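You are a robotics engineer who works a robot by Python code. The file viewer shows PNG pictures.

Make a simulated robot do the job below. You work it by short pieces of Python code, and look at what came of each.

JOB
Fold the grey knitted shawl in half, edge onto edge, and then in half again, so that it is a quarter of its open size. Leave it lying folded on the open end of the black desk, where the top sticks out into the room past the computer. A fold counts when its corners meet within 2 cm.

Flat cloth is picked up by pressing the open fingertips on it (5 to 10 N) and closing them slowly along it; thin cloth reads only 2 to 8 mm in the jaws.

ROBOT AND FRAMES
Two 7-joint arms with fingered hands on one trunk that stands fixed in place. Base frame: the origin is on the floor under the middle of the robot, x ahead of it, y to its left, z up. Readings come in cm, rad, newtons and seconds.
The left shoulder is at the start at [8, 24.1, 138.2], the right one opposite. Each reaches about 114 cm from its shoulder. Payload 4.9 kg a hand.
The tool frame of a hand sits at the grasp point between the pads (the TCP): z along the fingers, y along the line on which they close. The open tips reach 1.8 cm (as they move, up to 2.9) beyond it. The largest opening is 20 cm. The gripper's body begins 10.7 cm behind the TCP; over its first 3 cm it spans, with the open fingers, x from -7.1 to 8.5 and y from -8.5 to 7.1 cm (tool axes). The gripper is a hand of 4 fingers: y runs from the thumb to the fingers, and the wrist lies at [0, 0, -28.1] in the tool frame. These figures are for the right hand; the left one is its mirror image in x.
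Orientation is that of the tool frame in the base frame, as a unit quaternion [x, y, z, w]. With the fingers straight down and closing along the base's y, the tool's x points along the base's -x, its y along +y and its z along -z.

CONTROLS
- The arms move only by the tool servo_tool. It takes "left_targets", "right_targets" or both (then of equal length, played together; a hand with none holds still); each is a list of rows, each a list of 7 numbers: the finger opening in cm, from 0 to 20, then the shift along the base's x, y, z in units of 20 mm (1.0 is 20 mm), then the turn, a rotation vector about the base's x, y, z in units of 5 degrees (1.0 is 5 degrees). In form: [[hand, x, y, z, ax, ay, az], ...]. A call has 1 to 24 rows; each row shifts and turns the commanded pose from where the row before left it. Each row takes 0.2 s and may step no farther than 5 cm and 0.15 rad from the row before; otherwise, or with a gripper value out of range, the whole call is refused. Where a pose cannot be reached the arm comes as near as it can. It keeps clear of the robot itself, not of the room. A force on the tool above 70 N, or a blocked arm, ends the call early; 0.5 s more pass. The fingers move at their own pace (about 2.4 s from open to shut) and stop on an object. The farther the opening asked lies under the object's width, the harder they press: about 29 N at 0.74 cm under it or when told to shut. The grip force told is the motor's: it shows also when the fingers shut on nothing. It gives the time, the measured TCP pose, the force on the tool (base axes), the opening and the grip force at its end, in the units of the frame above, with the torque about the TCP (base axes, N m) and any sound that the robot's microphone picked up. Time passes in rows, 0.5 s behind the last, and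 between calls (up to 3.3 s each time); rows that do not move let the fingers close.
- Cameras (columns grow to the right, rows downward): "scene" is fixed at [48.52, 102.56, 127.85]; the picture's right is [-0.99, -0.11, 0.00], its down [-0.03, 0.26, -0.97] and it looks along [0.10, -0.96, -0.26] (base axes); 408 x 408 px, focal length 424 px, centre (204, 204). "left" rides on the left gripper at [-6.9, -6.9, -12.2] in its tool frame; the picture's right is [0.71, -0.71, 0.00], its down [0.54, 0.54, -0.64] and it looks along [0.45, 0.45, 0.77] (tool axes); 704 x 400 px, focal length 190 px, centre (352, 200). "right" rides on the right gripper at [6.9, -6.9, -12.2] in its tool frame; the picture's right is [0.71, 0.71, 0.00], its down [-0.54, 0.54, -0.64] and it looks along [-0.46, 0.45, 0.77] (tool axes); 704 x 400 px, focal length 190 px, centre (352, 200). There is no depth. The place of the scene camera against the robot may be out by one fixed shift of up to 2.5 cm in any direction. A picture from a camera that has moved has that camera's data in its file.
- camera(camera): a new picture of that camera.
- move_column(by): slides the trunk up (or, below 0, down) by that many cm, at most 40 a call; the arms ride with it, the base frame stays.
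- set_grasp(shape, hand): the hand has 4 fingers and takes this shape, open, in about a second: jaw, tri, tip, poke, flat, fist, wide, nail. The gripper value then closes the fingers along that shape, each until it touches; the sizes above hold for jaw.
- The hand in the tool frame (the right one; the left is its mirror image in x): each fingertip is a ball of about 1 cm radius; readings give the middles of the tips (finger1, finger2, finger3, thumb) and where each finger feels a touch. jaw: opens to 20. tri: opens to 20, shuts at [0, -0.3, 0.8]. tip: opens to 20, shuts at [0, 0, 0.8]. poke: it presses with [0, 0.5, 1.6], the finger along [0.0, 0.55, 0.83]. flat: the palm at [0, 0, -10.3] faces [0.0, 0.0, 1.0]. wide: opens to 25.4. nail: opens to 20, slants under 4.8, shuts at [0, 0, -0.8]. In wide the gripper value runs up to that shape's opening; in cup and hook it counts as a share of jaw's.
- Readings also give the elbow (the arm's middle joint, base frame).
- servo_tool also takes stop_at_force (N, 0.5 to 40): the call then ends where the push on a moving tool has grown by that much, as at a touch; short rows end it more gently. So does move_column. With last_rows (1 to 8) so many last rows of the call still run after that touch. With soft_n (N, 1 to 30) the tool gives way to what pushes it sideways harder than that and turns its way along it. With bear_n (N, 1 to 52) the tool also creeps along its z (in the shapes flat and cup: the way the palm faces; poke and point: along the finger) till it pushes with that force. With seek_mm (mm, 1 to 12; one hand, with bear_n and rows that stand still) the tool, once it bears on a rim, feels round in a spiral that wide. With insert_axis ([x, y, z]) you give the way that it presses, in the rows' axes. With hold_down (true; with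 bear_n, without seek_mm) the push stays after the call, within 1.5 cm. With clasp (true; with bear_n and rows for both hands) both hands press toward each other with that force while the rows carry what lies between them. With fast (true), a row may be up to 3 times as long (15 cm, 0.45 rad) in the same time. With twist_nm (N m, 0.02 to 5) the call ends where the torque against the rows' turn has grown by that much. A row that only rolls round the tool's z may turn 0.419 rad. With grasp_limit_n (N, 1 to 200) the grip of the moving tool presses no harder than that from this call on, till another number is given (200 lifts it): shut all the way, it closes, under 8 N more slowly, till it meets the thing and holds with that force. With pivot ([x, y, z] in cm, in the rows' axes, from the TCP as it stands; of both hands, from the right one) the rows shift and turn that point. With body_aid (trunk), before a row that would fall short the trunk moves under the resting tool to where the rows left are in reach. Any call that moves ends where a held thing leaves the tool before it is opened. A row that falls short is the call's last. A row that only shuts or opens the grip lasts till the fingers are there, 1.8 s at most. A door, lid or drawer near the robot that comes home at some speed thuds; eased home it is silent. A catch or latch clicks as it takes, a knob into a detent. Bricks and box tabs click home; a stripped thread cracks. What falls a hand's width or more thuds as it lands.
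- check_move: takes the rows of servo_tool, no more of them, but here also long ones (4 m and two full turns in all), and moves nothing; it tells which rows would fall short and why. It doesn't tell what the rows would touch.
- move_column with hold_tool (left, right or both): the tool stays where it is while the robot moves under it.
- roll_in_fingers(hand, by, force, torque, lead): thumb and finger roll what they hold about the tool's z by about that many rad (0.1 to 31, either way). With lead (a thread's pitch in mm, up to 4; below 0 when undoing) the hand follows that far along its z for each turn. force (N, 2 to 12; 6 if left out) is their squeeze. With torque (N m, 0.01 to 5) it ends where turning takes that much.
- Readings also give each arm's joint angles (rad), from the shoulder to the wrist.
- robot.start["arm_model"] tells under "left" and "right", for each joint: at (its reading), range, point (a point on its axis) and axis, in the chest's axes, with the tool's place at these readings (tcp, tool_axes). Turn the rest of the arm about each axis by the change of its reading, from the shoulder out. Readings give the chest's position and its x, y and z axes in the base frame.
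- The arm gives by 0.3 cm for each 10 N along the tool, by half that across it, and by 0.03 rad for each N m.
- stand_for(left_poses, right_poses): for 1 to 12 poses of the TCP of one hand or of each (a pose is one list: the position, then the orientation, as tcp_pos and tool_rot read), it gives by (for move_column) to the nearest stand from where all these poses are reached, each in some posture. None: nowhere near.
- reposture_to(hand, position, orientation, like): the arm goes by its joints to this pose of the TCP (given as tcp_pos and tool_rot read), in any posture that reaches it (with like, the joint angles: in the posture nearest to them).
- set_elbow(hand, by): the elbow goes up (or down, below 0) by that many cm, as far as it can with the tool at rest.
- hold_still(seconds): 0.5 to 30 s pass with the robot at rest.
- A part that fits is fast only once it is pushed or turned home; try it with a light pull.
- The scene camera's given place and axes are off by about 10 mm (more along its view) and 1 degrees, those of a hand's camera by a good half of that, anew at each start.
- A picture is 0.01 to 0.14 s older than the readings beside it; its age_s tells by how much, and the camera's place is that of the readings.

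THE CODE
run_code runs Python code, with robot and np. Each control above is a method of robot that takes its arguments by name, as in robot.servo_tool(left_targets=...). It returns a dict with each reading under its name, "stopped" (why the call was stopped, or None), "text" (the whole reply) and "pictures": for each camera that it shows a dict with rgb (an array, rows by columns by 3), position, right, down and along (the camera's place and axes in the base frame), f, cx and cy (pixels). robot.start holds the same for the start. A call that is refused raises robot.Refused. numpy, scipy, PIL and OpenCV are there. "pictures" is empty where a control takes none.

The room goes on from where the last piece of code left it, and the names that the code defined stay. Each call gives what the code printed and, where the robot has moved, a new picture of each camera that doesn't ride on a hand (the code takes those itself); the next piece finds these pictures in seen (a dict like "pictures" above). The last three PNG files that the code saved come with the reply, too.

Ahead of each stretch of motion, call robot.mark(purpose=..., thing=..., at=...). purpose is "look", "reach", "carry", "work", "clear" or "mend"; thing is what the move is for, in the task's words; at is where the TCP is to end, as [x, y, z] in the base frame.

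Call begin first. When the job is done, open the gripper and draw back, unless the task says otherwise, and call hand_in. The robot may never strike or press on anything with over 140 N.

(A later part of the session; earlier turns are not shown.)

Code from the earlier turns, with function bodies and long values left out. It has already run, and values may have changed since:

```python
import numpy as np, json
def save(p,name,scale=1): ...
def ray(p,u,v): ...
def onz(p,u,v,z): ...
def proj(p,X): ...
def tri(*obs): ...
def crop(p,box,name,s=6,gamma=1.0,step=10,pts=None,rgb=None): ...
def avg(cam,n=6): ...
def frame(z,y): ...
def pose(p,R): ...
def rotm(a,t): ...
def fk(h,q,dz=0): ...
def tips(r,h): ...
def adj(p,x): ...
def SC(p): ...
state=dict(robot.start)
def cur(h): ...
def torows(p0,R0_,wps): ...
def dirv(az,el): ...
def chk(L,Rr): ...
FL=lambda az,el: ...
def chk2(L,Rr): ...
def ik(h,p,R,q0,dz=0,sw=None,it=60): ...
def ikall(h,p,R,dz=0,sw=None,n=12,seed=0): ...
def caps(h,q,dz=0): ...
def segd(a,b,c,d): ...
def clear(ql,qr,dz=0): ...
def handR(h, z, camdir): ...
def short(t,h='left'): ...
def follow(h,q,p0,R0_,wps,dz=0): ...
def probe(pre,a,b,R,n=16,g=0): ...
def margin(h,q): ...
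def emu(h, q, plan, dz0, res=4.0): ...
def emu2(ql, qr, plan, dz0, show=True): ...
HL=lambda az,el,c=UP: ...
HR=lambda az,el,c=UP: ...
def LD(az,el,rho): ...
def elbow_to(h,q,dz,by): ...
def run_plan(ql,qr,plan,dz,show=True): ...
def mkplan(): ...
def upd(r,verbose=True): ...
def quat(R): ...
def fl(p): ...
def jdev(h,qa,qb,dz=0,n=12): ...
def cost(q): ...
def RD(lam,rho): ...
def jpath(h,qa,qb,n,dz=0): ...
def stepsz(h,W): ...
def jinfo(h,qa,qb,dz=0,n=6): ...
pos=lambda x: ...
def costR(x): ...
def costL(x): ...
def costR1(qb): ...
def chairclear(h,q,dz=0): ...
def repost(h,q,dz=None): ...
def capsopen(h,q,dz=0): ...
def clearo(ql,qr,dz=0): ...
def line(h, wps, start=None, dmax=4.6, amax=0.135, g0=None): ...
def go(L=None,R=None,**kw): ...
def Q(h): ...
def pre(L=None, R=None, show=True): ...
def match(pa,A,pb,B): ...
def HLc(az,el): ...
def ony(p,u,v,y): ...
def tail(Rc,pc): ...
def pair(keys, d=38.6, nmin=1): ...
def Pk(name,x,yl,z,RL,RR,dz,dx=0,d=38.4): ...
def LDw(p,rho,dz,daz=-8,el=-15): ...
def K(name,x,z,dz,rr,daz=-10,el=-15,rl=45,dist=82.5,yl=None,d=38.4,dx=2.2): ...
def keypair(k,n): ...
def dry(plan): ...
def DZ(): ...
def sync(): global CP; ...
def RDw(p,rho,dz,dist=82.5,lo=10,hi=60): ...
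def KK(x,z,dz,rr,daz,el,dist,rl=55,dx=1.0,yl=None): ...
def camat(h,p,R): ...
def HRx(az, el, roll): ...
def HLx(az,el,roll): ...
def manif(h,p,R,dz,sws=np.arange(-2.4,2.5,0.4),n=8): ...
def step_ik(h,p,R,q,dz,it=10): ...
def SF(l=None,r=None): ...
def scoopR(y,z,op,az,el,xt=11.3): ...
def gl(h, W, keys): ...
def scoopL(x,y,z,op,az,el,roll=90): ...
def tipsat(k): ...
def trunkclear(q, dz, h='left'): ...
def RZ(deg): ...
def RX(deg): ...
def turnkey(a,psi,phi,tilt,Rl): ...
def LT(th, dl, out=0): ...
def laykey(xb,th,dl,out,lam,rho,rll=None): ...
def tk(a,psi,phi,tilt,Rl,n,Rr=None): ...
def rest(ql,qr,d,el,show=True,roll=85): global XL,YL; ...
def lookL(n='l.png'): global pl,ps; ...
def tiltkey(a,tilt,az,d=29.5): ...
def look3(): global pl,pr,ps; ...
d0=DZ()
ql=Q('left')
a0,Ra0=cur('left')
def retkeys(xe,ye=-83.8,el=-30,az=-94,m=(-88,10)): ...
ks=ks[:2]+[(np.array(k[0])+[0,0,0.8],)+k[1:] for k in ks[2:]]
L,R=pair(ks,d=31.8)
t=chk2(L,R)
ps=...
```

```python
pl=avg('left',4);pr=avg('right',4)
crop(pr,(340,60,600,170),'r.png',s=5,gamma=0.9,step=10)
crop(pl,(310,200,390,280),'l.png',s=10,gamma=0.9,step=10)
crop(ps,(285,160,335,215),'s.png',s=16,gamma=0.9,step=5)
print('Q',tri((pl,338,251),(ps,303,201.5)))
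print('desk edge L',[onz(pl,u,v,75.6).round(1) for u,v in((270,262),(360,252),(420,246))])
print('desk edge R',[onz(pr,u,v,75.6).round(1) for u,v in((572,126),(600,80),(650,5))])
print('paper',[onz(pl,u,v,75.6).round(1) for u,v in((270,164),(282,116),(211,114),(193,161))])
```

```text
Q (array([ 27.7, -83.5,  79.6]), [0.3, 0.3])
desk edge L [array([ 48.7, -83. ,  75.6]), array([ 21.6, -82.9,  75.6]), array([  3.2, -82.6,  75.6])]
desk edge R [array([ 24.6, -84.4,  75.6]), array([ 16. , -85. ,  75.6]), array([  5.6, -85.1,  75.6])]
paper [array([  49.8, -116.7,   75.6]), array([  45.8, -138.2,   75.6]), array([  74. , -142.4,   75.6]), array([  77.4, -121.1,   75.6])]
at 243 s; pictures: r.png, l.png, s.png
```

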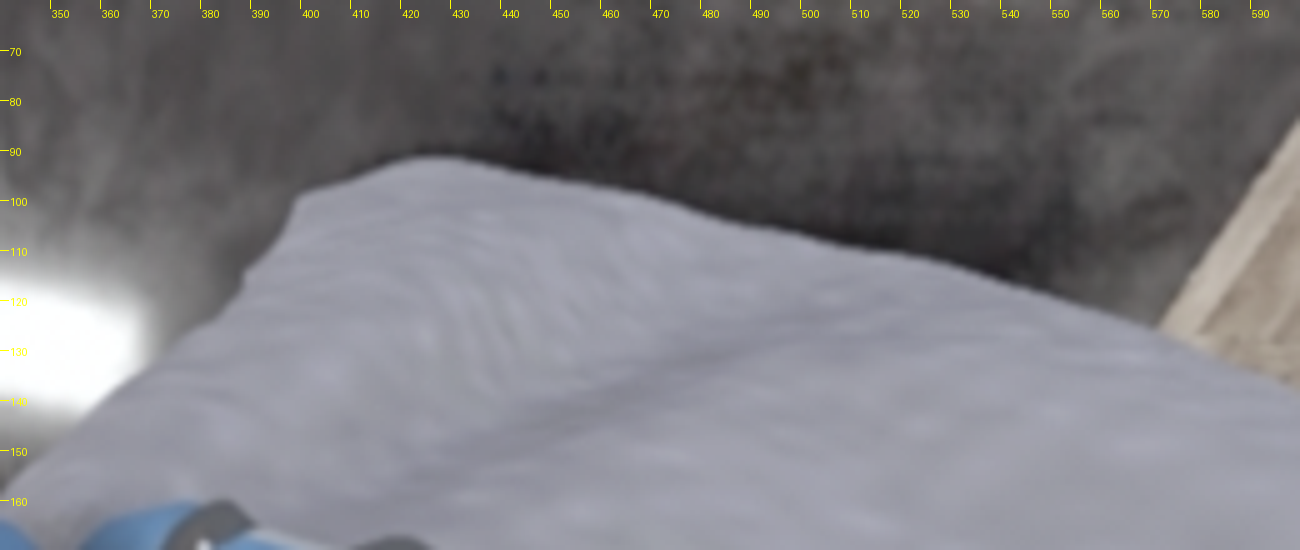

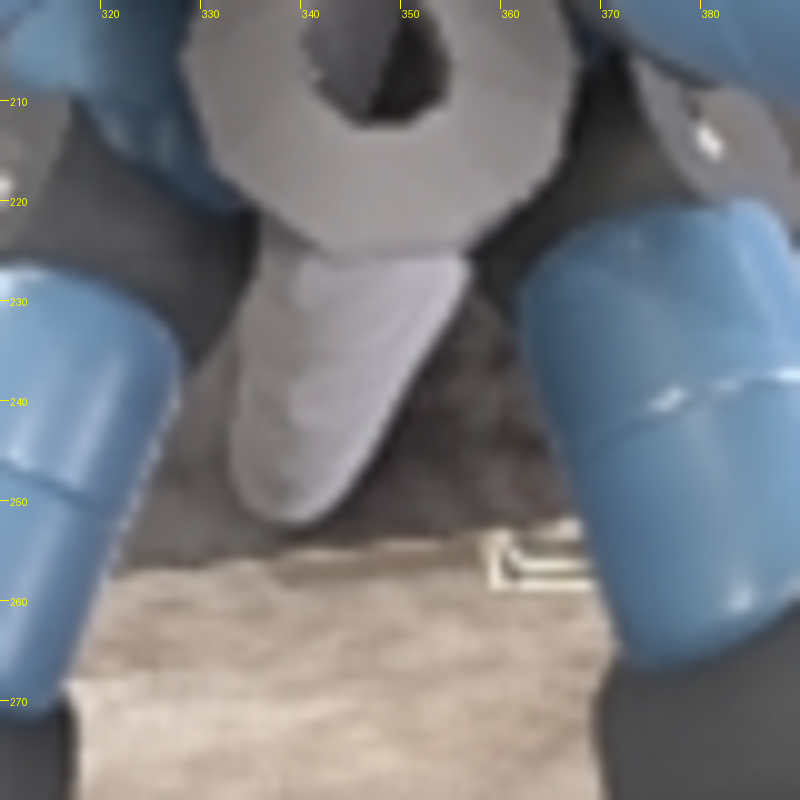

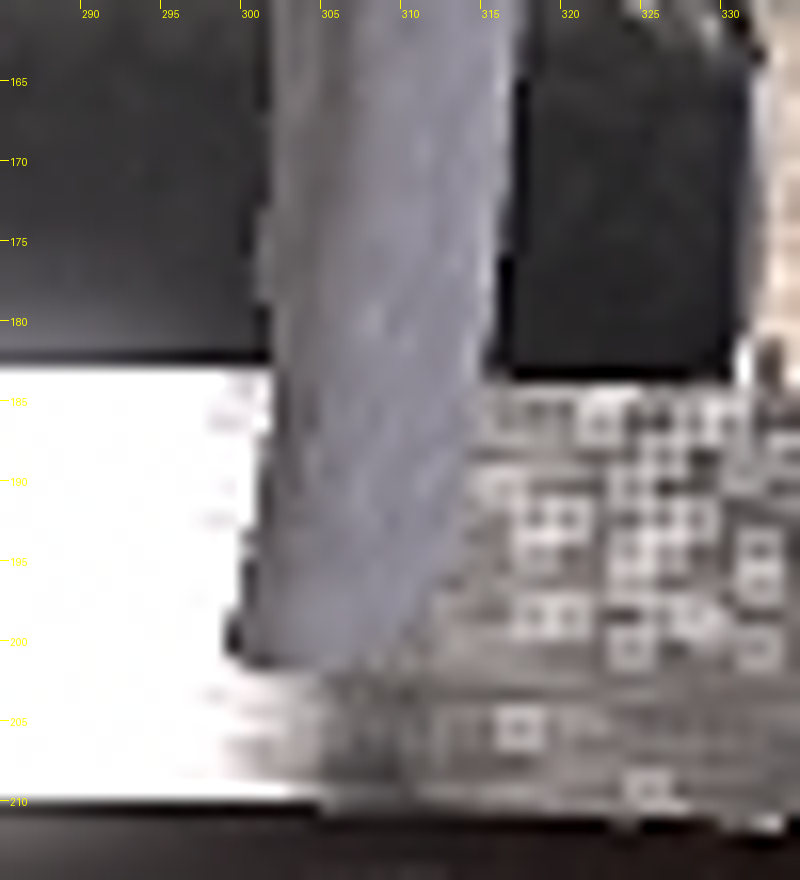

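```python
sync();d0=DZ();ql=Q('left');qr=Q('right');a0,Ra0=cur('left');b0,Rb0=cur('right')
def KY(n,a,az,el,ro,dx,dzr,lam,rho,dz,d=32.0):
    a=np.array(a,float);return (n,a,HLx(az,el,ro),a+[dx,-np.sqrt(d*d-dx*dx-dzr*dzr),dzr],RD(lam,rho),dz)
def foldplan(d0,x0=8):
    d1=d0-17;d2=-39.5
    return [KY('m',[x0,-85,118.5],-102,-27,-15,0,5,27,-12,d0),
     KY('t',[x0+1.5,-85,116],-101,-27,-15,0,5,27,-12,d0),
     KY('l1',[x0+7,-85,112.5],-97,-25,-15,1,4.5,27,-12,d0),
     KY('l2',[x0+14,-85,107],-91,-22,-15,1.5,4,28,-12,d0),
     KY('cc',[x0+14,-85,107],-91,-22,-15,1.5,4,28,-12,d1),
     KY('l3',[x0+22,-85,100],-84,-22,-10,2,3,31,-10,d1),
     KY('l4',[x0+26.5,-85,95],-79,-20,-3,2,2,32,-5,d1),
     KY('cc',[x0+26.5,-85,95],-79,-20,-3,2,2,34,-5,d2),
     KY('f1',[x0+22,-85.7,91.5],-78,-20,15,2,1,34,0,d2),
     KY('f2',[x0+14,-87,88],-77,-19,35,2,0.5,34,5,d2),
     KY('f3',[x0+8.5,-87.7,83],-77,-18,50,2,0,32,8,d2),
     KY('f4',[x0+6.8,-87.9,80.3],-77,-17,60,2,0,32,8,d2)]
for eb in (9,0):
    print('elbow',eb);run_plan(ql,qr,[('elbow',0,eb)]+foldplan(d0),d0)
```

```text
elbow 9
elbow [-1.1  1.5 -1.4  0.5  1.5 -0.6  2.3] [ 25. -18. 132.] [ 1.7  1.9 -1.9  0.8  1.8 -1.2 -1.7] [  5. -67. 148.]
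m       L [-1.2  1.5 -1.5  0.7  1.3 -0.5  2.8] e0.0 (0.23, 7) [ 21. -20. 131.] | R [ 1.8  2.1 -2.3  0.9  2.  -1.  -1.9] e0.0 (0.03, 1) [  1. -65. 152.] -1.0 ('fo', 'sh')
t       L [-1.2  1.5 -1.5  0.7  1.3 -0.5  2.8] e0.0 (0.22, 7) [ 21. -20. 130.] | R [ 1.8  2.1 -2.3  1.   2.  -1.  -1.8] e0.0 (0.05, 1) [  1. -65. 152.] -0.2 ('fo', 'sh')
l1      L [-1.1  1.4 -1.5  0.7  1.2 -0.4  2.9] e0.0 (0.12, 7) [ 23. -19. 128.] | R [ 1.7  2.  -2.4  0.9  2.  -1.  -1.7] e0.0 (0.1, 1) [  5. -67. 149.] 1.4 ('fo', 'sh')
l2      L [-1.1  1.3 -1.4  0.6  1.  -0.3  3. ] e0.0 (0.03, 7) [ 23. -18. 123.] | R [ 1.6  1.9 -2.4  0.9  1.9 -1.  -1.6] e0.0 (0.15, 3) [ 10. -68. 146.] 3.8 ('fo', 'sh')
cc      L [-1.1  1.5 -1.3  0.7  1.  -0.5  2.9] e0.0 (0.03, 7) [ 26. -18. 113.] | R [ 1.6  2.  -2.3  0.7  2.  -1.2 -1.8] e0.0 (0.12, 2) [ 11. -66. 134.] 4.6 ('fo', 'sh')
l3      L [-1.1  1.4 -1.3  0.6  0.9 -0.4  2.9] e0.0 (0.06, 7) [ 26. -18. 111.] | R [ 1.5  2.  -2.4  0.7  1.9 -1.1 -1.6] e0.0 (0.14, 2) [ 15. -67. 131.] 5.3 ('fo', 'sh')
l4      L [-1.1  1.4 -1.3  0.4  0.8 -0.3  2.9] e0.0 (0.07, 7) [ 24. -18. 109.] | R [ 1.4  1.9 -2.4  0.8  1.9 -1.  -1.5] e0.0 (0.19, 3) [ 17. -67. 127.] 4.7 ('up', 'sh')
cc      L [-1.1  1.6 -1.3  0.5  1.  -0.5  2.8] e0.0 (0.07, 7) [ 25. -18. 100.] | R [ 1.4  2.  -2.3  0.5  2.  -1.2 -1.7] e0.0 (0.15, 2) [ 19. -65. 115.] 3.6 ('fo', 'up')
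f1      L [-1.1  1.6 -1.4  0.6  0.8 -0.5  2.7] e0.0 (0.22, 7) [ 25. -18.  98.] | R [ 1.6  2.  -2.3  0.8  2.  -1.  -1.7] e0.0 (0.12, 2) [ 12. -66. 116.] 3.8 ('fo', 'sh')
f2      L [-1.2  1.6 -1.6  0.6  0.7 -0.5  2.7] e0.0 (0.26, 7) [ 20. -20.  97.] | R [ 1.7  2.  -2.2  0.9  2.1 -0.9 -1.7] e0.0 (0.11, 2) [  4. -66. 116.] -0.9 ('fo', 'sh')
f3      L [-1.3  1.5 -1.7  0.5  0.5 -0.5  2.7] e0.0 (0.31, 7) [ 16. -21.  95.] | R [ 1.8  2.  -2.2  0.9  2.1 -0.8 -1.8] e0.1 (0.03, 1) [  0. -67. 113.] -4.4 ('fo', 'sh')
f4      L [-1.3  1.5 -1.7  0.5  0.5 -0.5  2.6] e0.0 (0.38, 7) [ 14. -21.  94.] | R [ 1.8  2.  -2.3  0.9  2.2 -0.7 -1.8] e0.0 (0.03, 1) [  0. -67. 112.] -5.3 ('fo', 'sh')
elbow 0
elbow [-1.1  1.5 -1.4  0.5  1.5 -0.6  2.3] [ 25. -18. 132.] [ 1.7  1.7 -1.3  0.8  1.1 -1.5 -1.8] [  4. -69. 139.]
m       L [-1.2  1.5 -1.5  0.7  1.3 -0.5  2.8] e0.0 (0.23, 7) [ 21. -20. 131.] | R [ 1.8  1.5 -0.8  0.9  0.6 -1.7 -2.1] e0.0 (0.03, 1) [ -1. -69. 131.] -1.0 ('fo', 'sh')
t       L [-1.2  1.5 -1.5  0.7  1.3 -0.5  2.8] e0.0 (0.22, 7) [ 21. -20. 130.] | R [ 1.8  1.4 -0.8  1.   0.6 -1.7 -2. ] e0.0 (0.04, 1) [ -0. -69. 129.] -0.2 ('fo', 'sh')
l1      L [-1.1  1.4 -1.5  0.7  1.2 -0.4  2.9] e0.0 (0.12, 7) [ 23. -19. 128.] | R [ 1.7  1.4 -0.9  0.9  0.5 -1.7 -2. ] e0.0 (0.08, 1) [  4. -69. 127.] 1.4 ('fo', 'sh')
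l2      L [-1.1  1.3 -1.4  0.6  1.  -0.3  3. ] e0.0 (0.03, 7) [ 23. -18. 123.] | R [ 1.6  1.3 -0.9  0.9  0.5 -1.6 -1.9] e0.0 (0.15, 1) [  8. -69. 125.] 3.2 ('palm', 'fo')
cc      L [-1.1  1.5 -1.3  0.7  1.  -0.5  2.9] e0.0 (0.03, 7) [ 26. -18. 113.] | R [ 1.6  1.6 -0.8  0.7  0.6 -1.7 -2. ] e0.0 (0.23, 1) [ 11. -70. 119.] -0.3 ('palm', 'up')
l3      L [-1.1  1.4 -1.3  0.6  0.9 -0.4  2.9] e0.0 (0.06, 7) [ 26. -18. 111.] | R [ 1.5  1.5 -0.9  0.7  0.5 -1.6 -1.8] e0.0 (0.31, 1) [ 15. -69. 114.] 0.8 ('palm', 'fo')
l4      L [-1.1  1.4 -1.3  0.4  0.8 -0.3  2.9] e0.0 (0.07, 7) [ 24. -18. 109.] | R [ 1.5  1.4 -0.9  0.8  0.5 -1.5 -1.7] e0.0 (0.38, 1) [ 16. -69. 111.] 3.7 ('cam', 'fo')
cc      L [-1.1  1.6 -1.3  0.5  1.  -0.5  2.8] e0.0 (0.07, 7) [ 25. -18. 100.] | R [ 1.4  1.7 -0.8  0.5  0.5 -1.5 -1.9] e0.0 (0.41, 1) [ 19. -68. 105.] -0.5 ('palm', 'fo')
f1      L [-1.1  1.6 -1.4  0.6  0.8 -0.5  2.7] e0.0 (0.22, 7) [ 25. -18.  98.] | R [ 1.5  1.5 -0.8  0.8  0.6 -1.6 -1.8] e0.0 (0.33, 1) [ 13. -70.  99.] -0.6 ('cam', 'fo')
f2      L [-1.2  1.6 -1.6  0.6  0.7 -0.5  2.7] e0.0 (0.26, 7) [ 20. -20.  97.] | R [ 1.7  1.4 -0.7  0.9  0.6 -1.5 -1.9] e0.0 (0.18, 1) [  6. -69.  94.] -3.9 ('cam', 'fo')
f3      L [-1.3  1.5 -1.7  0.5  0.5 -0.5  2.7] e0.0 (0.31, 7) [ 16. -21.  95.] | R [ 1.8  1.3 -0.7  0.9  0.7 -1.5 -1.9] e0.0 (0.1, 1) [  2. -69.  90.] -5.4 ('cam', 'fo')
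f4      L [-1.3  1.5 -1.7  0.5  0.5 -0.5  2.6] e0.0 (0.38, 7) [ 14. -21.  94.] | R [ 1.8  1.3 -0.7  0.9  0.7 -1.4 -1.9] e0.0 (0.08, 1) [  1. -68.  89.] -5.3 ('fo', 'sh')
at 243 s; pictures: none, as the robot has not moved
```

```python
r=upd(robot.set_elbow(hand='right',by=10));sync();d0=DZ();ql=Q('left');qr=Q('right')
def foldplan(d0,xq=15,azf=-88,rof=35,yf=-87.5):
    d1=d0-17;d2=-39.7;x0=xq-3.5
    return [KY('m',[x0,-85,118.5],-100,-27,-12,0,5,27,-12,d0),
     KY('t',[x0+1.5,-85,116],-99,-27,-12,0,5,27,-12,d0),
     KY('l1',[x0+7,-85,112.5],-95,-25,-12,1,4.5,27,-12,d0),
     KY('l2',[x0+13,-85,108],-89,-22,-10,1.5,4,28,-12,d0),
     KY('cc',[x0+13,-85,108],-89,-22,-10,1.5,4,28,-12,d1),
     KY('l3',[x0+21,-84.7,101],-82,-21,-5,2,3,31,-10,d1),
     KY('l4',[x0+26,-84.5,95.5],-77,-19,0,2,2,32,-5,d1),
     KY('cc',[x0+26,-84.5,95.5],-77,-19,0,2,2,34,-5,d2),
     KY('f1',[xq+18.5,-85.3,91.5],-78,-20,10,2,1,34,0,d2),
     KY('f2',[xq+11,-86.6,88.5],-82,-21,22,2,0.5,34,4,d2),
     KY('f3',[xq+5.5,yf+0.2,84],azf+1,-21,rof-4,2,0,32,6,d2),
     KY('f4',[xq+3,yf,81],azf,-21,rof,2,-0.5,32,6,d2)]
run_plan(ql,qr,foldplan(d0),d0)
for xq,azf in ((12,-92),(15,-88),(15,-82),(18,-82)):
    print(xq,azf);dry(foldplan(d0,xq,azf))
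```

```text
t 244.9 stopped None dz -4.6
  left [24.01, -83.95, 120.76] q [-1.1   1.54 -1.39  0.54  1.48 -0.59  2.26] el [24.63, -17.63, 132.97] w 0.01 gf 15.0 F [0.8, 0.6, -1.0]
  right [23.56, -115.33, 124.44] q [ 1.72  1.98 -2.04  0.83  1.86 -1.2  -1.73] el [5.49, -65.9, 149.43] w 0.67 gf 15.2 F [-0.1, 0.8, -1.7]
m       L [-1.2  1.5 -1.5  0.7  1.3 -0.5  2.7] e0.0 (0.28, 7) [ 22. -19. 131.] | R [ 1.8  2.  -2.1  0.9  1.8 -1.1 -1.8] e0.0 (0.03, 1) [  1. -66. 150.] 0.4 ('fo', 'sh')
t       L [-1.2  1.5 -1.5  0.6  1.3 -0.5  2.7] e0.0 (0.28, 7) [ 22. -19. 130.] | R [ 1.8  2.  -2.1  0.9  1.8 -1.1 -1.8] e0.0 (0.05, 1) [  1. -66. 149.] 1.0 ('fo', 'sh')
l1      L [-1.1  1.4 -1.5  0.6  1.2 -0.4  2.8] e0.0 (0.2, 7) [ 24. -18. 127.] | R [ 1.7  1.9 -2.2  0.9  1.8 -1.1 -1.7] e0.0 (0.1, 1) [  6. -67. 146.] 2.4 ('fo', 'sh')
l2      L [-1.1  1.4 -1.5  0.5  1.  -0.3  3. ] e0.0 (0.03, 7) [ 24. -18. 125.] | R [ 1.6  1.9 -2.2  0.8  1.7 -1.1 -1.6] e0.1 (0.19, 1) [ 10. -68. 143.] 4.4 ('fo', 'sh')
cc      L [-1.1  1.6 -1.4  0.7  1.1 -0.5  2.9] e0.0 (0.03, 7) [ 26. -18. 116.] | R [ 1.5  2.  -2.1  0.6  1.8 -1.3 -1.8] e0.0 (0.18, 2) [ 13. -67. 132.] 4.3 ('fo', 'up')
l3      L [-1.1  1.5 -1.5  0.6  1.  -0.4  3. ] e0.0 (0.04, 7) [ 27. -17. 112.] | R [ 1.5  1.9 -2.2  0.7  1.8 -1.2 -1.6] e0.0 (0.2, 2) [ 16. -67. 128.] 5.9 ('fo', 'sh')
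l4      L [-1.1  1.4 -1.5  0.4  0.9 -0.3  2.9] e0.0 (0.03, 7) [ 24. -18. 109.] | R [ 1.4  1.8 -2.2  0.7  1.7 -1.1 -1.5] e0.1 (0.28, 2) [ 18. -68. 125.] 5.1 ('up', 'sh')
cc      L [-1.1  1.6 -1.4  0.5  1.  -0.5  2.8] e0.0 (0.03, 7) [ 26. -18. 100.] | R [ 1.3  1.9 -2.1  0.4  1.8 -1.3 -1.8] e0.0 (0.22, 2) [ 22. -65. 112.] 1.6 ('cam', 'fo')
f1      L [-1.1  1.6 -1.5  0.5  1.  -0.5  2.7] e0.0 (0.24, 7) [ 25. -18.  99.] | R [ 1.5  2.  -2.1  0.7  1.8 -1.1 -1.6] e0.0 (0.19, 2) [ 13. -67. 113.] 4.0 ('cam', 'fo')
f2      L [-1.2  1.6 -1.5  0.5  1.  -0.5  2.6] e0.1 (0.31, 7) [ 23. -19.  98.] | R [ 1.7  2.  -2.1  0.9  1.9 -1.  -1.6] e0.0 (0.15, 1) [  6. -67. 113.] 1.8 ('fo', 'sh')
f3      L [-1.2  1.5 -1.6  0.5  1.  -0.4  2.4] e0.0 (0.48, 4) [ 21. -20.  96.] | R [ 1.8  1.9 -2.   0.9  1.9 -0.9 -1.7] e0.0 (0.06, 1) [  2. -67. 111.] -0.0 ('fo', 'sh')
f4      L [-1.2  1.5 -1.6  0.5  1.  -0.3  2.3] e0.0 (0.46, 4) [ 19. -20.  94.] | R [ 1.8  1.9 -2.1  0.9  1.9 -0.8 -1.7] e0.0 (0.03, 1) [  0. -67. 110.] -1.0 ('fo', 'sh')
12 -92
[(1, 'm'), (2, 't'), (3, 'l1'), (4, 'l2'), (5, 'cc'), (6, 'l3'), (7, 'l4'), (8, 'cc'), (9, 'f1'), (10, 'f2'), (11, 'f3'), (12, 'f4')]
left hand would fall short: row 1, 2, 11, 12 (row 1: the arm would meet the other arm; short by 1.8 cm and 0.017 rad; no clear posture reaches the last pose from here; with body_aid the robot looks for a place from which the rows are in reach)
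15 -88
[(1, 'm'), (2, 't'), (3, 'l1'), (4, 'l2'), (5, 'cc'), (6, 'l3'), (7, 'l4'), (8, 'cc'), (9, 'f1'), (10, 'f2'), (11, 'f3'), (12, 'f4')]
left hand would fall short: row 11 (row 11: the arm would meet the other arm; short by 2.5 cm and 0.07 rad; no clear posture reaches the last pose from here; with body_aid the robot looks for a place from which the rows are in reach)
right hand would fall short: row 8 (row 8: the arm is stretched; short by 0.8 cm and 0.0 rad; another posture of the arm reaches the last pose; with body_aid the robot looks for a place from which the rows are in reach)
15 -82
[(1, 'm'), (2, 't'), (3, 'l1'), (4, 'l2'), (5, 'cc'), (6, 'l3'), (7, 'l4'), (8, 'cc'), (9, 'f1'), (10, 'f2'), (11, 'f3'), (12, 'f4')]
right hand would fall short: row 8 (row 8: the arm is stretched; short by 0.8 cm and 0.0 rad; another posture of the arm reaches the last pose; with body_aid the robot looks for a place from which the rows are in reach)
18 -82
[(1, 'm'), (2, 't'), (3, 'l1'), (4, 'l2'), (5, 'cc'), (6, 'l3'), (7, 'l4'), (8, 'cc'), (9, 'f1'), (10, 'f2'), (11, 'f3'), (12, 'f4')]
left hand would fall short: row 7, 8, 11 (row 7: the arm is stretched; short by 4.2 cm and 0.052 rad; no clear posture reaches the last pose from here; with body_aid the robot looks for a place from which the rows are in reach)
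right hand would fall short: row 8, 11 (row 8: the arm is stretched; short by 4.5 cm and 0.017 rad; another posture of the arm reaches the last pose; with body_aid the robot looks for a place from which the rows are in reach)
at 246 s; pictures: scene
```

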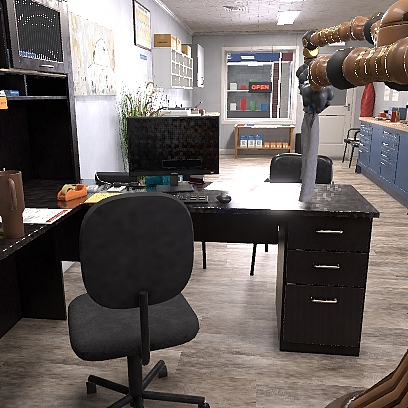

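```python
def key(k,n): return (k[1],k[3]-k[1],k[2],k[4],n)
a0,Ra0=cur('left')
for x0,az in ((11,-102),):
    ks=[key(KY('a',[22.5,-84.1,120.5],-97,-30,-2,-0.7,3.8,25,-6,d0),2),key(KY('a',[12.5,-84.6,118.8],az+1,-29,-16,-1.8,4.6,27,-14,d0),6),key(KY('a',[x0,-84.7,118.5],az,-29,-18,-2,4.7,27,-15,d0),3)]
    L,R=pair(ks,d=32.2);a,b=pre(L,R)
t=chk2(L,R)
if 'short' not in t:
    robot.mark(purpose='carry',thing='half-folded grey shawl',at=[x0,-84.7,118.5])
    r=go(L,R);r=upd(robot.hold_still(seconds=1.5));print(state['left_mean force'],state['right_mean force'])
    ps=SC(avg('scene',3));crop(ps,(300,90,380,220),'s.png',s=8,gamma=0.8)
    pl=avg('left',3);pr=avg('right',3)
    crop(pl,(200,50,504,330),'l.png',s=4,gamma=0.8,step=20)
    crop(pr,(300,30,704,280),'r.png',s=3,gamma=0.8,step=20)
```

```text
left 11 [-1.18  1.52 -1.43  0.62  1.4  -0.55  2.7 ] e0.03 (0.3, 7) [ 21. -20. 131.]
right 11 [ 1.84  2.04 -2.21  0.93  1.87 -1.11 -1.84] e0.04 (0.03, 1) [  1. -65. 151.]
clear (np.float64(-0.1), 'fo', 'sh') | every row is in reach
t 248.0 stopped None dz -4.3
  left [11.69, -84.65, 118.65] q [-1.17  1.51 -1.41  0.64  1.34 -0.55  2.72] el [21.58, -18.6, 131.52] w 0.01 gf 15.5 F [0.3, -0.2, -1.2]
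  right [9.07, -116.45, 123.01] q [ 1.87  2.   -2.1   0.93  1.77 -1.16 -1.82] el [-0.87, -64.66, 150.47] w 0.67 gf 14.8 F [0.5, 0.4, -1.2]
   ['left hand out of reach, approached as far as the arm can: row 10 (row 10: the arm would meet the other arm; short by 0.5 cm and 0.017 rad)', "left joints allow a turn about the tool's z of: [5.585, 0.0]", "right joints allow a turn about the tool's z of: [4.887, -1.047]"]
t 249.5 stopped None dz -4.3
  left [11.7, -84.67, 118.69] q [-1.17  1.51 -1.41  0.64  1.35 -0.55  2.71] el [21.51, -18.66, 131.71] w 0.01 gf 15.1 F [0.3, -0.2, -1.2]
  right [9.07, -116.45, 123.06] q [ 1.87  2.   -2.1   0.93  1.77 -1.16 -1.82] el [-0.87, -64.66, 150.47] w 0.67 gf 15.4 F [-0.2, 0.9, -1.1]
[-0.16, -0.72, -0.68] [0.11, 0.79, -1.01]
at 250 s; pictures: scene, s.png, l.png, r.png
```

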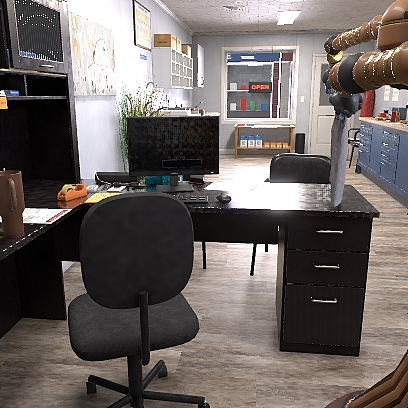

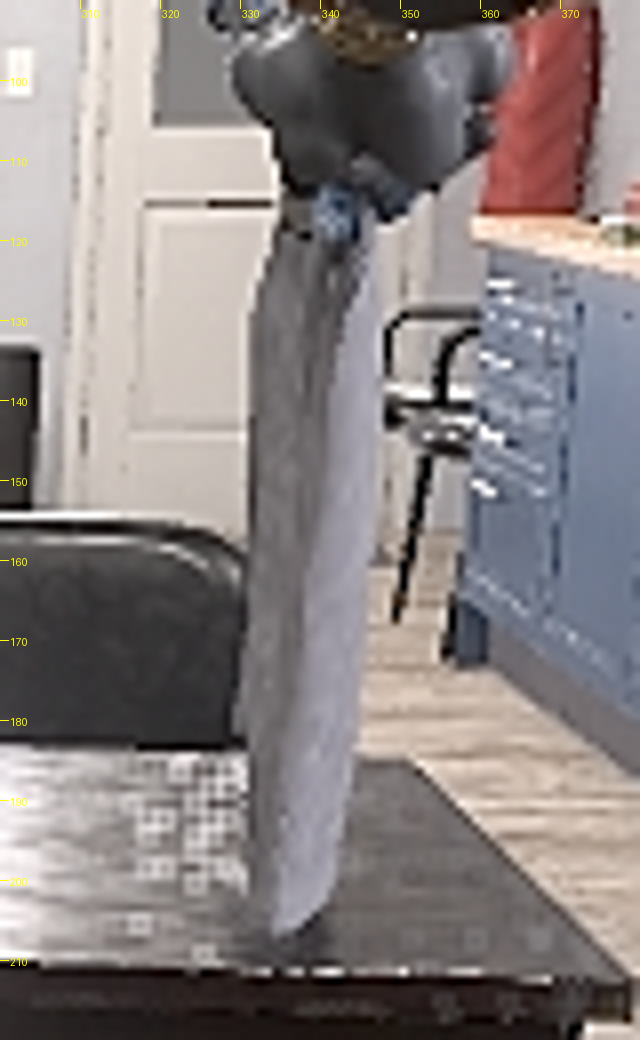

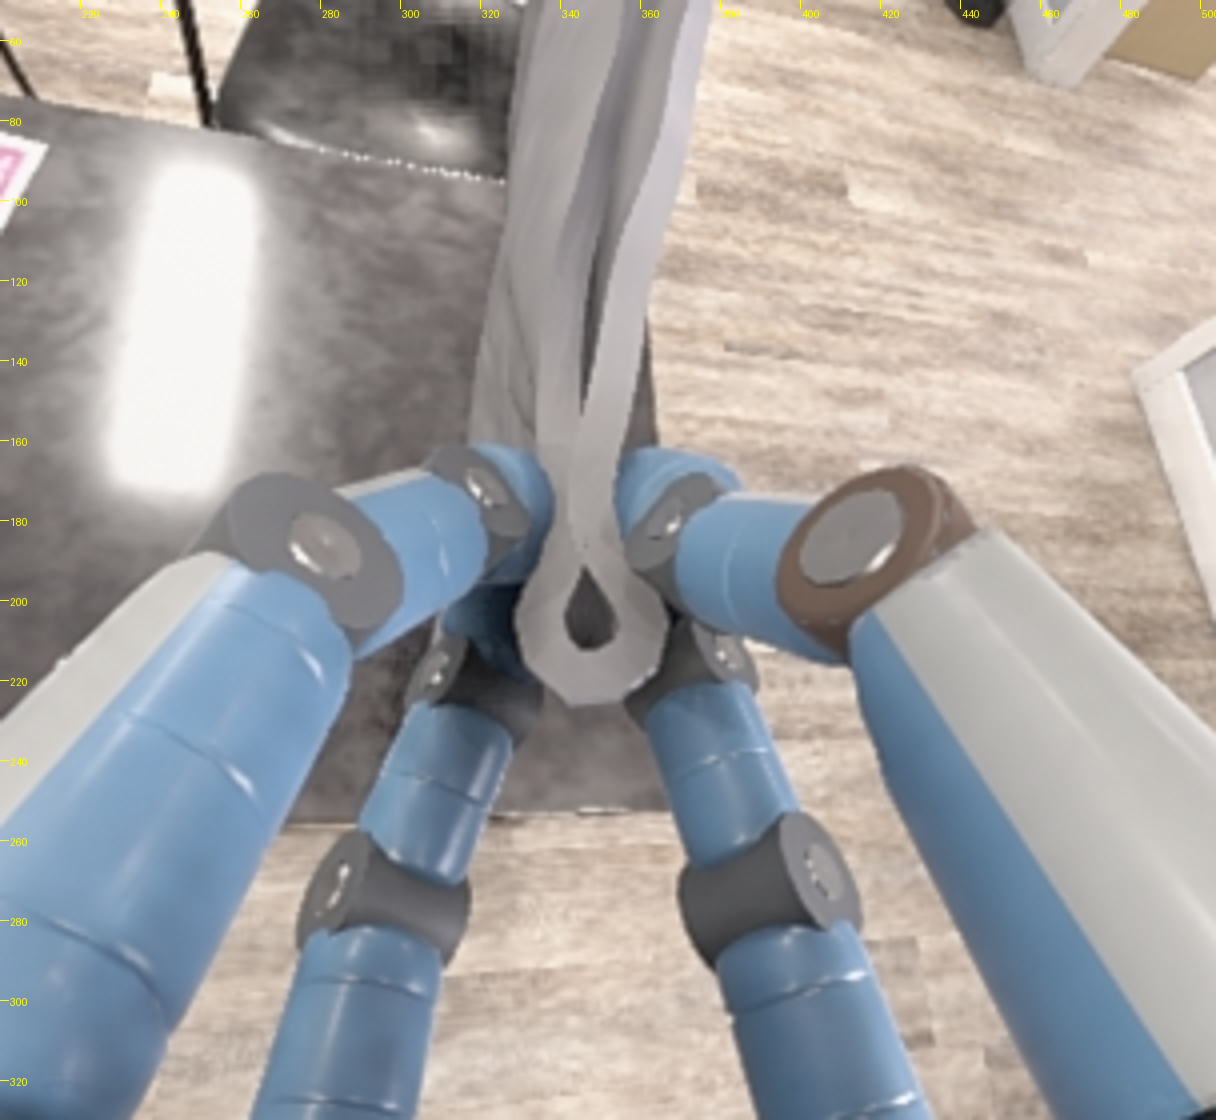

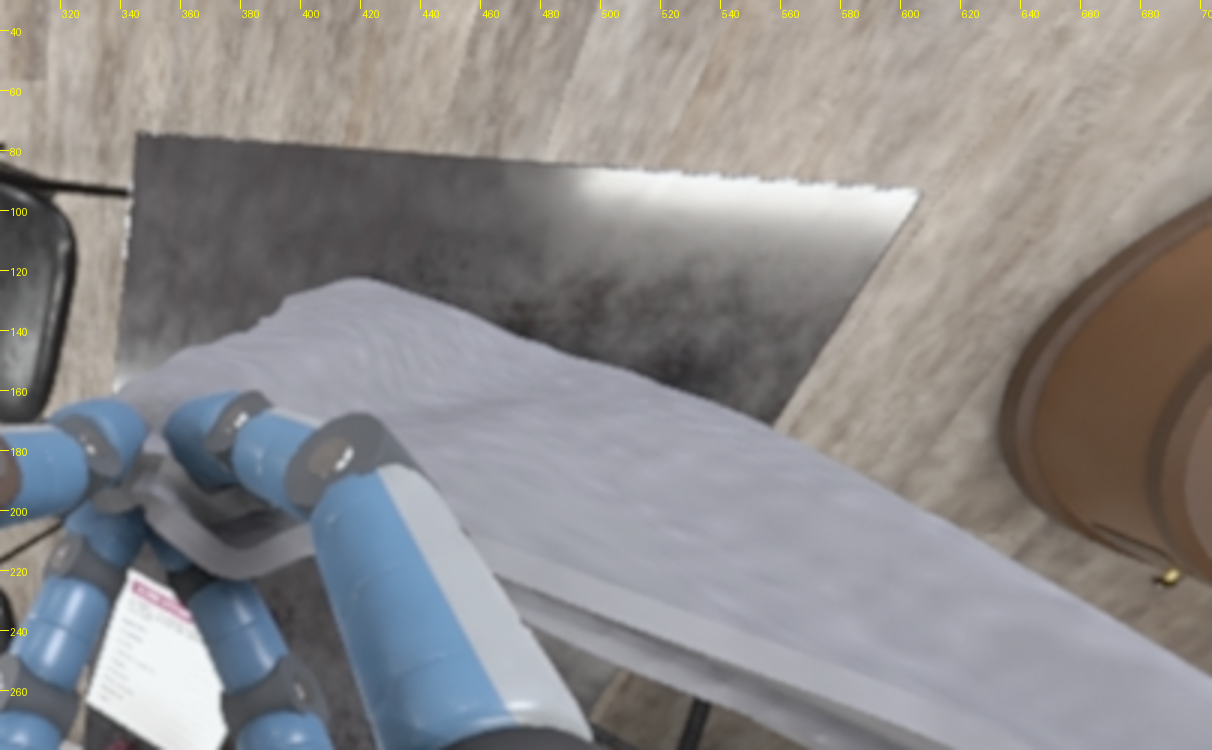

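```python
print([ony(ps,334.5,207,y).round(1) for y in(-84,-85,-86,-87)])
sync();d0=DZ();a0,Ra0=cur('left');b0,Rb0=cur('right')
def k2(a,az,el,ro,bx,bz,lam,rho,n,d=32.2):
    a=np.array(a,float);dx=bx-a[0];dz_=bz-a[2]
    return (a,np.array([dx,-np.sqrt(d*d-dx*dx-dz_*dz_),dz_]),HLx(az,el,ro),RD(lam,rho),n)
ks=[k2([14.5,-84.7,117.2],-99,-28,-17,11.5,121.5,27,-15,3),k2([19.5,-84.7,114.8],-94,-26,-15,15.7,118.8,27,-15,3),k2([24,-84.7,112.2],-89,-24,-12,20.7,115.8,27,-15,3),k2([28,-84.7,108.8],-85,-22,-8,26.5,111.8,28,-14,4)]
L,R=pair(ks,d=32.2);a,b=pre(L,R);print(stepsz('left',L),stepsz('right',R))
for l,r_ in zip(L,R):print(l[0].round(1),r_[0].round(1))
```

```text
[array([ 13.6, -84. ,  77.2]), array([ 13.4, -85. ,  76.9]), array([ 13.2, -86. ,  76.7]), array([ 13. , -87. ,  76.4])]
left 13 [-1.11  1.35 -1.38  0.53  0.85 -0.33  2.97] e0.05 (0.03, 7) [ 24. -18. 124.]
right 13 [ 1.56  1.86 -2.27  0.8   1.76 -1.09 -1.61] e0.03 (0.03, 1) [ 12. -68. 143.]
clear (np.float64(0.6), 'fo', 'sh') | every row is in reach
[1.98 0.03] [2.01 0.01]
[ 12.4 -84.7 118.3] [   9.7 -116.5  122.6]
[ 13.4 -84.7 117.8] [  10.5 -116.5  122.1]
[ 14.5 -84.7 117.2] [  11.5 -116.5  121.5]
[ 16.  -84.7 116.5] [  12.7 -116.5  120.7]
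[ 17.8 -84.7 115.7] [  14.1 -116.4  119.8]
[ 19.5 -84.7 114.8] [  15.7 -116.4  118.8]
[ 21.1 -84.7 113.9] [  17.4 -116.4  117.8]
[ 22.6 -84.7 113.1] [  19.1 -116.5  116.8]
[ 24.  -84.7 112.2] [  20.7 -116.5  115.8]
[ 25.2 -84.7 111.3] [  22.2 -116.6  114.8]
[ 26.2 -84.7 110.5] [  23.7 -116.6  113.8]
[ 27.2 -84.7 109.6] [  25.1 -116.7  112.8]
[ 28.  -84.7 108.8] [  26.5 -116.7  111.8]
at 250 s; pictures: scene
```

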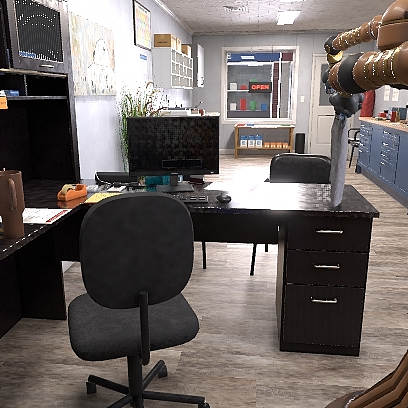

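```python
robot.mark(purpose='work',thing='second fold of the grey shawl',at=[18.5,-87,81])
r=go(L,R)
ps=SC(avg('scene',3));crop(ps,(270,120,370,220),'s.png',s=10,gamma=0.8)
pl=avg('left',3);pr=avg('right',3)
crop(pl,(200,50,560,330),'l.png',s=4,gamma=0.8,step=20)
crop(pr,(300,0,704,250),'r.png',s=3,gamma=0.8,step=20)
```

```text
t 252.8 stopped None dz -5.0
  left [27.81, -84.44, 108.6] q [-1.1   1.29 -1.14  0.58  0.71 -0.39  2.88] el [24.18, -16.26, 122.12] w 0.01 gf 14.9 F [-0.6, -2.7, -1.9]
  right [26.58, -116.87, 111.81] q [ 1.58  1.83 -2.16  0.79  1.66 -1.14 -1.61] el [11.15, -68.05, 142.14] w 0.67 gf 15.2 F [0.3, 2.0, -0.3]
   ["left joints allow a turn about the tool's z of: [3.665, -1.047]", "right joints allow a turn about the tool's z of: [4.712, -1.222]"]
at 253 s; pictures: scene, s.png, l.png, r.png
```

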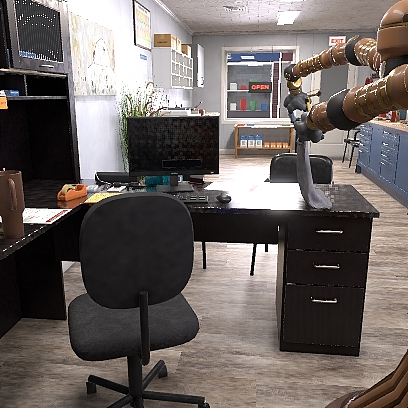

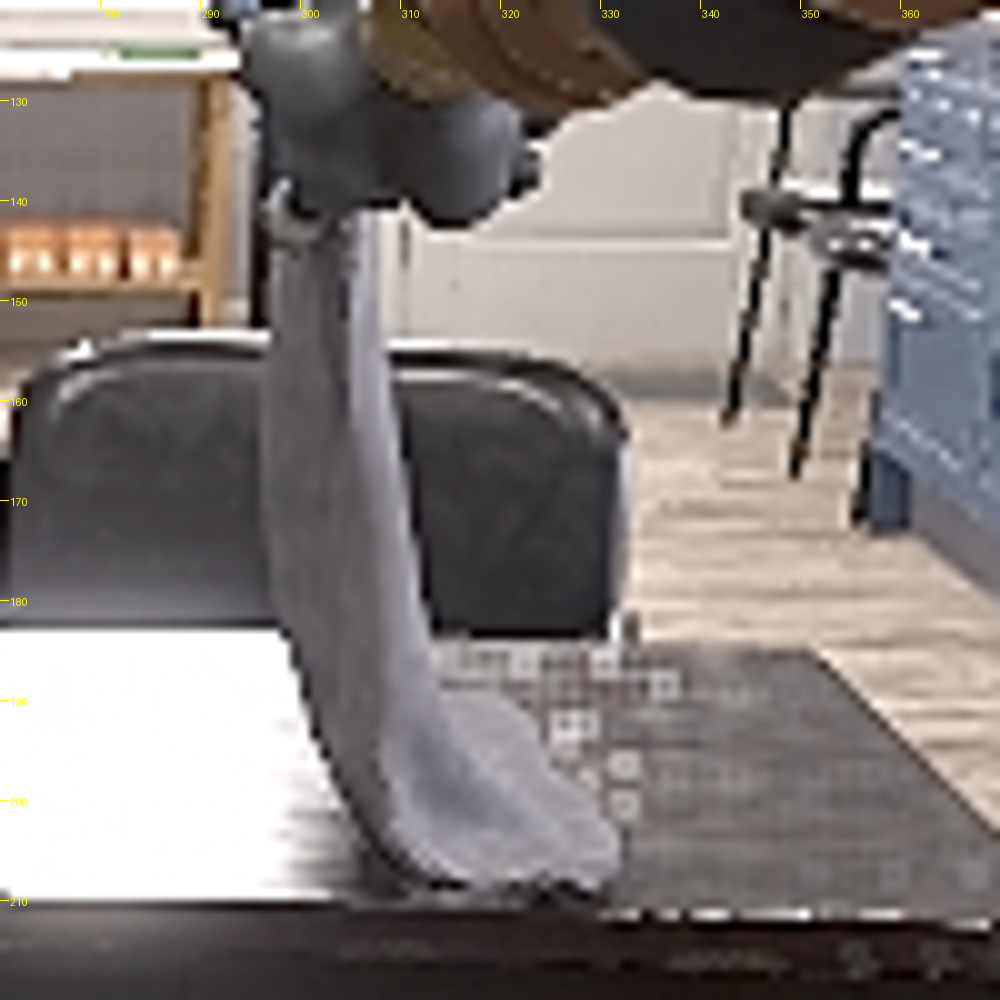

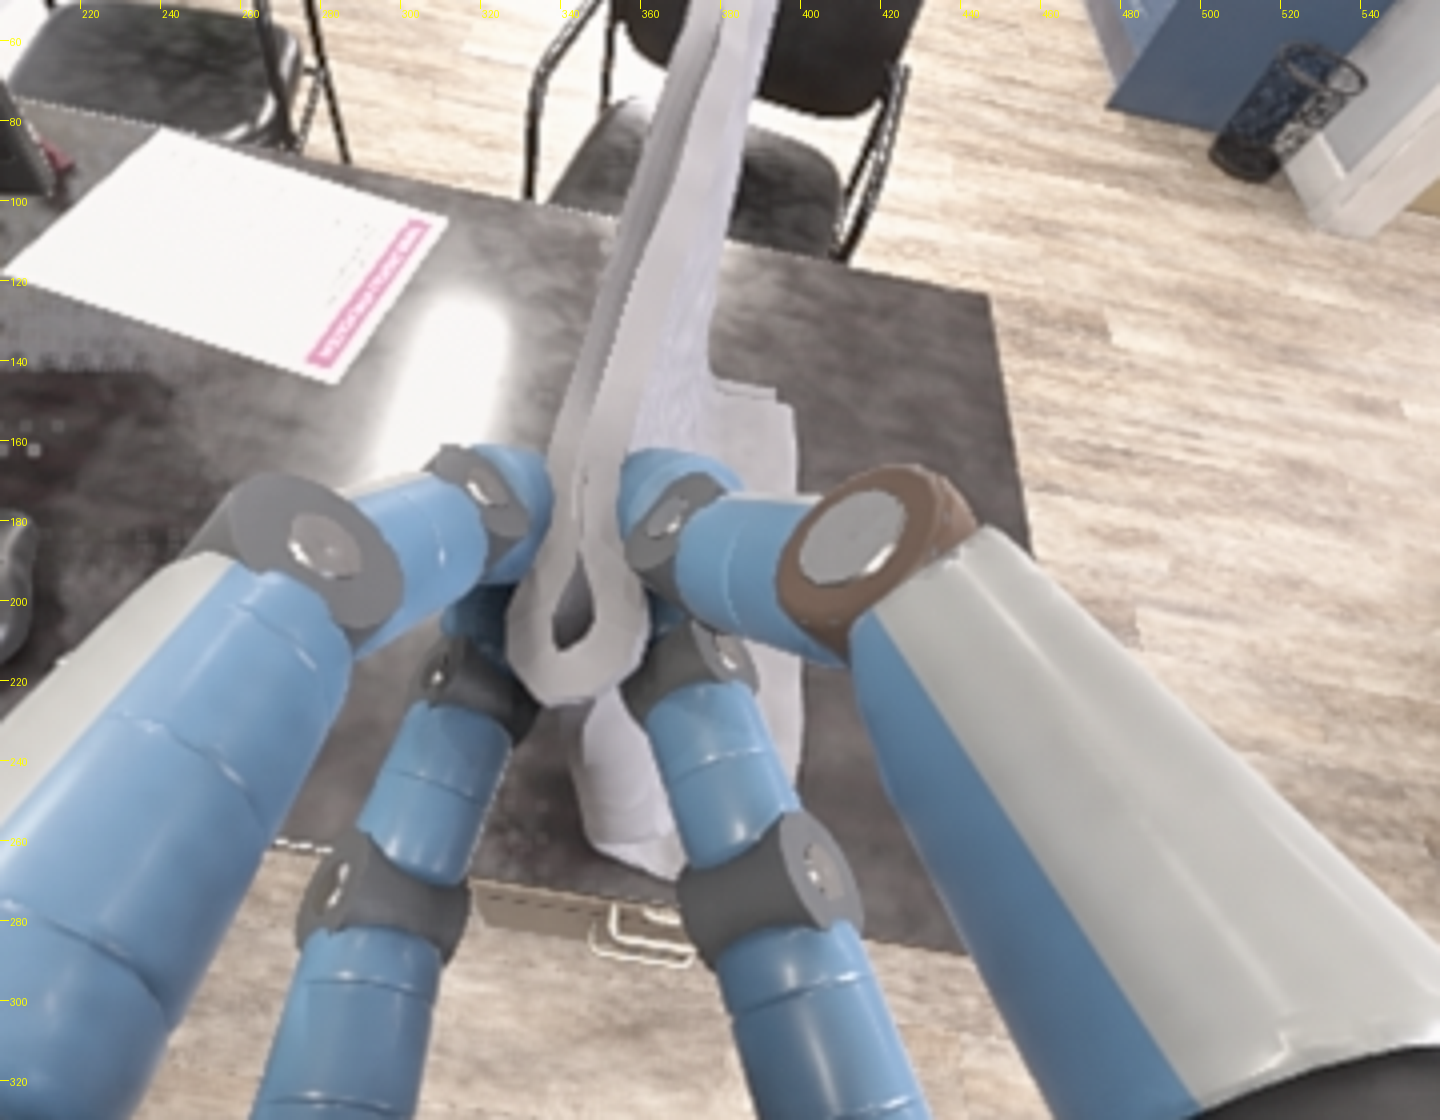

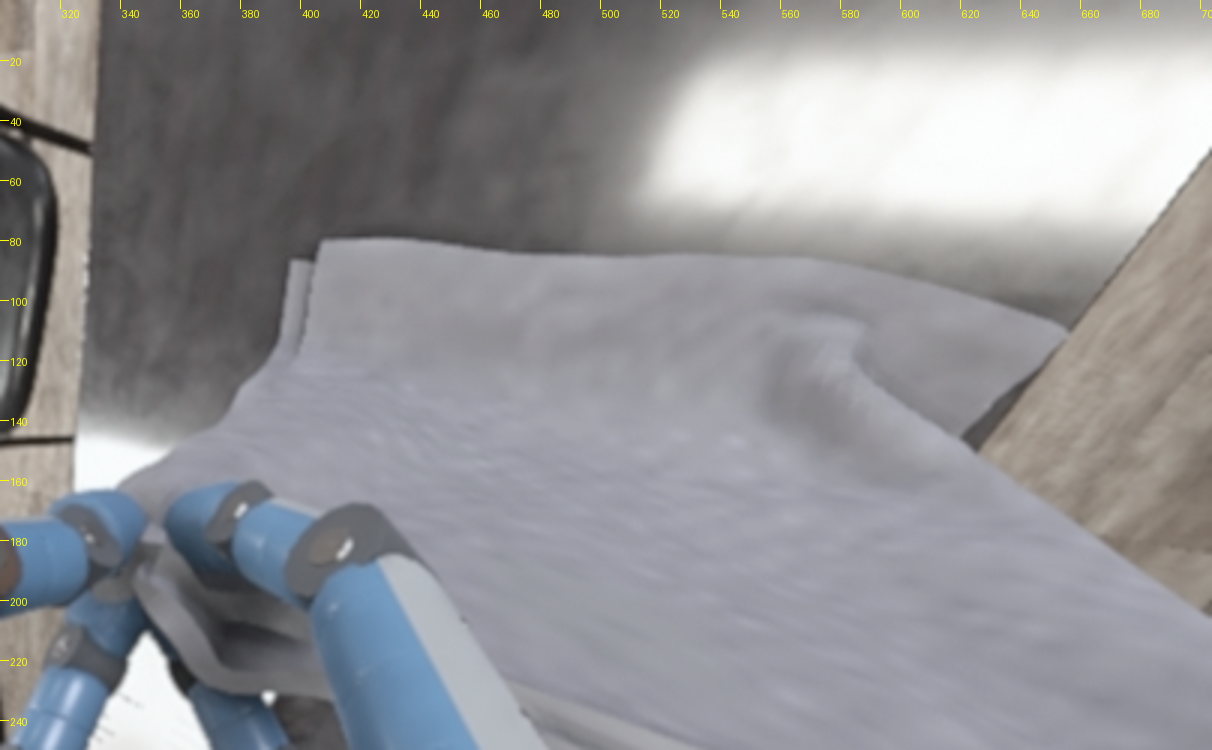

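```python
crop(pr,(380,65,450,130),'r.png',s=14,gamma=1.0,step=5)
crop(pl,(365,130,415,175),'l.png',s=20,gamma=1.3,step=5)
print('B',tri((pr,407,80),(pl,398,152)),'C',tri((pr,397,86.5),(pl,394,147)))
for z in (76,76.5,77,77.5):print(z,'B',onz(pr,407,80,z).round(2),onz(pl,398,152,z).round(2),'C',onz(pr,397,86.5,z).round(2),onz(pl,394,147,z).round(2))
print('edge',[onz(pr,u,v,76.8).round(1) for u,v in((430,79),(470,84),(530,85),(575,87),(620,98),(655,109))])
print('desk edge',[onz(pr,u,v,75.6).round(1) for u,v in((700,55),(657,110),(626,150))],[onz(pl,u,v,75.6).round(1) for u,v in((280,262),(360,275),(440,288))])
print('ridge',[onz(pl,u,v,76.5).round(1) for u,v in((348,262),(358,266),(368,270))],onz(ps,331,208.5,76.3))
print(pr['position'],pl['position'])
```

```text
B (array([  13.7, -123.1,   75.8]), [0.38, 0.38]) C (array([  15.1, -125.1,   75.7]), [0.36, 0.36])
76 B [  14.09 -123.17   76.  ] [  13.39 -122.82   76.  ] C [  15.46 -125.11   76.  ] [  14.82 -124.72   76.  ]
76.5 B [  14.15 -123.05   76.5 ] [  13.56 -122.32   76.5 ] C [  15.51 -124.96   76.5 ] [  14.97 -124.19   76.5 ]
77 B [  14.2  -122.92   77.  ] [  13.72 -121.82   77.  ] C [  15.55 -124.82   77.  ] [  15.11 -123.67   77.  ]
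77.5 B [  14.26 -122.8    77.5 ] [  13.89 -121.32   77.5 ] C [  15.59 -124.68   77.5 ] [  15.26 -123.15   77.5 ]
edge [array([  13.7, -118.3,   76.8]), array([  14.1, -110.8,   76.8]), array([  13.6, -101.6,   76.8]), array([ 13.4, -95.7,  76.8]), array([ 14.4, -89.9,  76.8]), array([ 15.4, -85.6,  76.8])]
desk edge [array([  8.7, -84.7,  75.6]), array([ 15.4, -84.7,  75.6]), array([ 21.5, -84.7,  75.6])] [array([ 40.1, -82.9,  75.6]), array([ 21.6, -82.9,  75.6]), array([  2.2, -82.9,  75.6])]
ridge [array([ 24.8, -85.2,  76.5]), array([ 22.4, -84.7,  76.5]), array([ 20. , -84.1,  76.5])] [ 14.91 -84.68  76.3 ]
[  19.69 -111.11  124.69] [ 28.51 -76.7  122.08]
at 253 s; pictures: r.png, l.png
```

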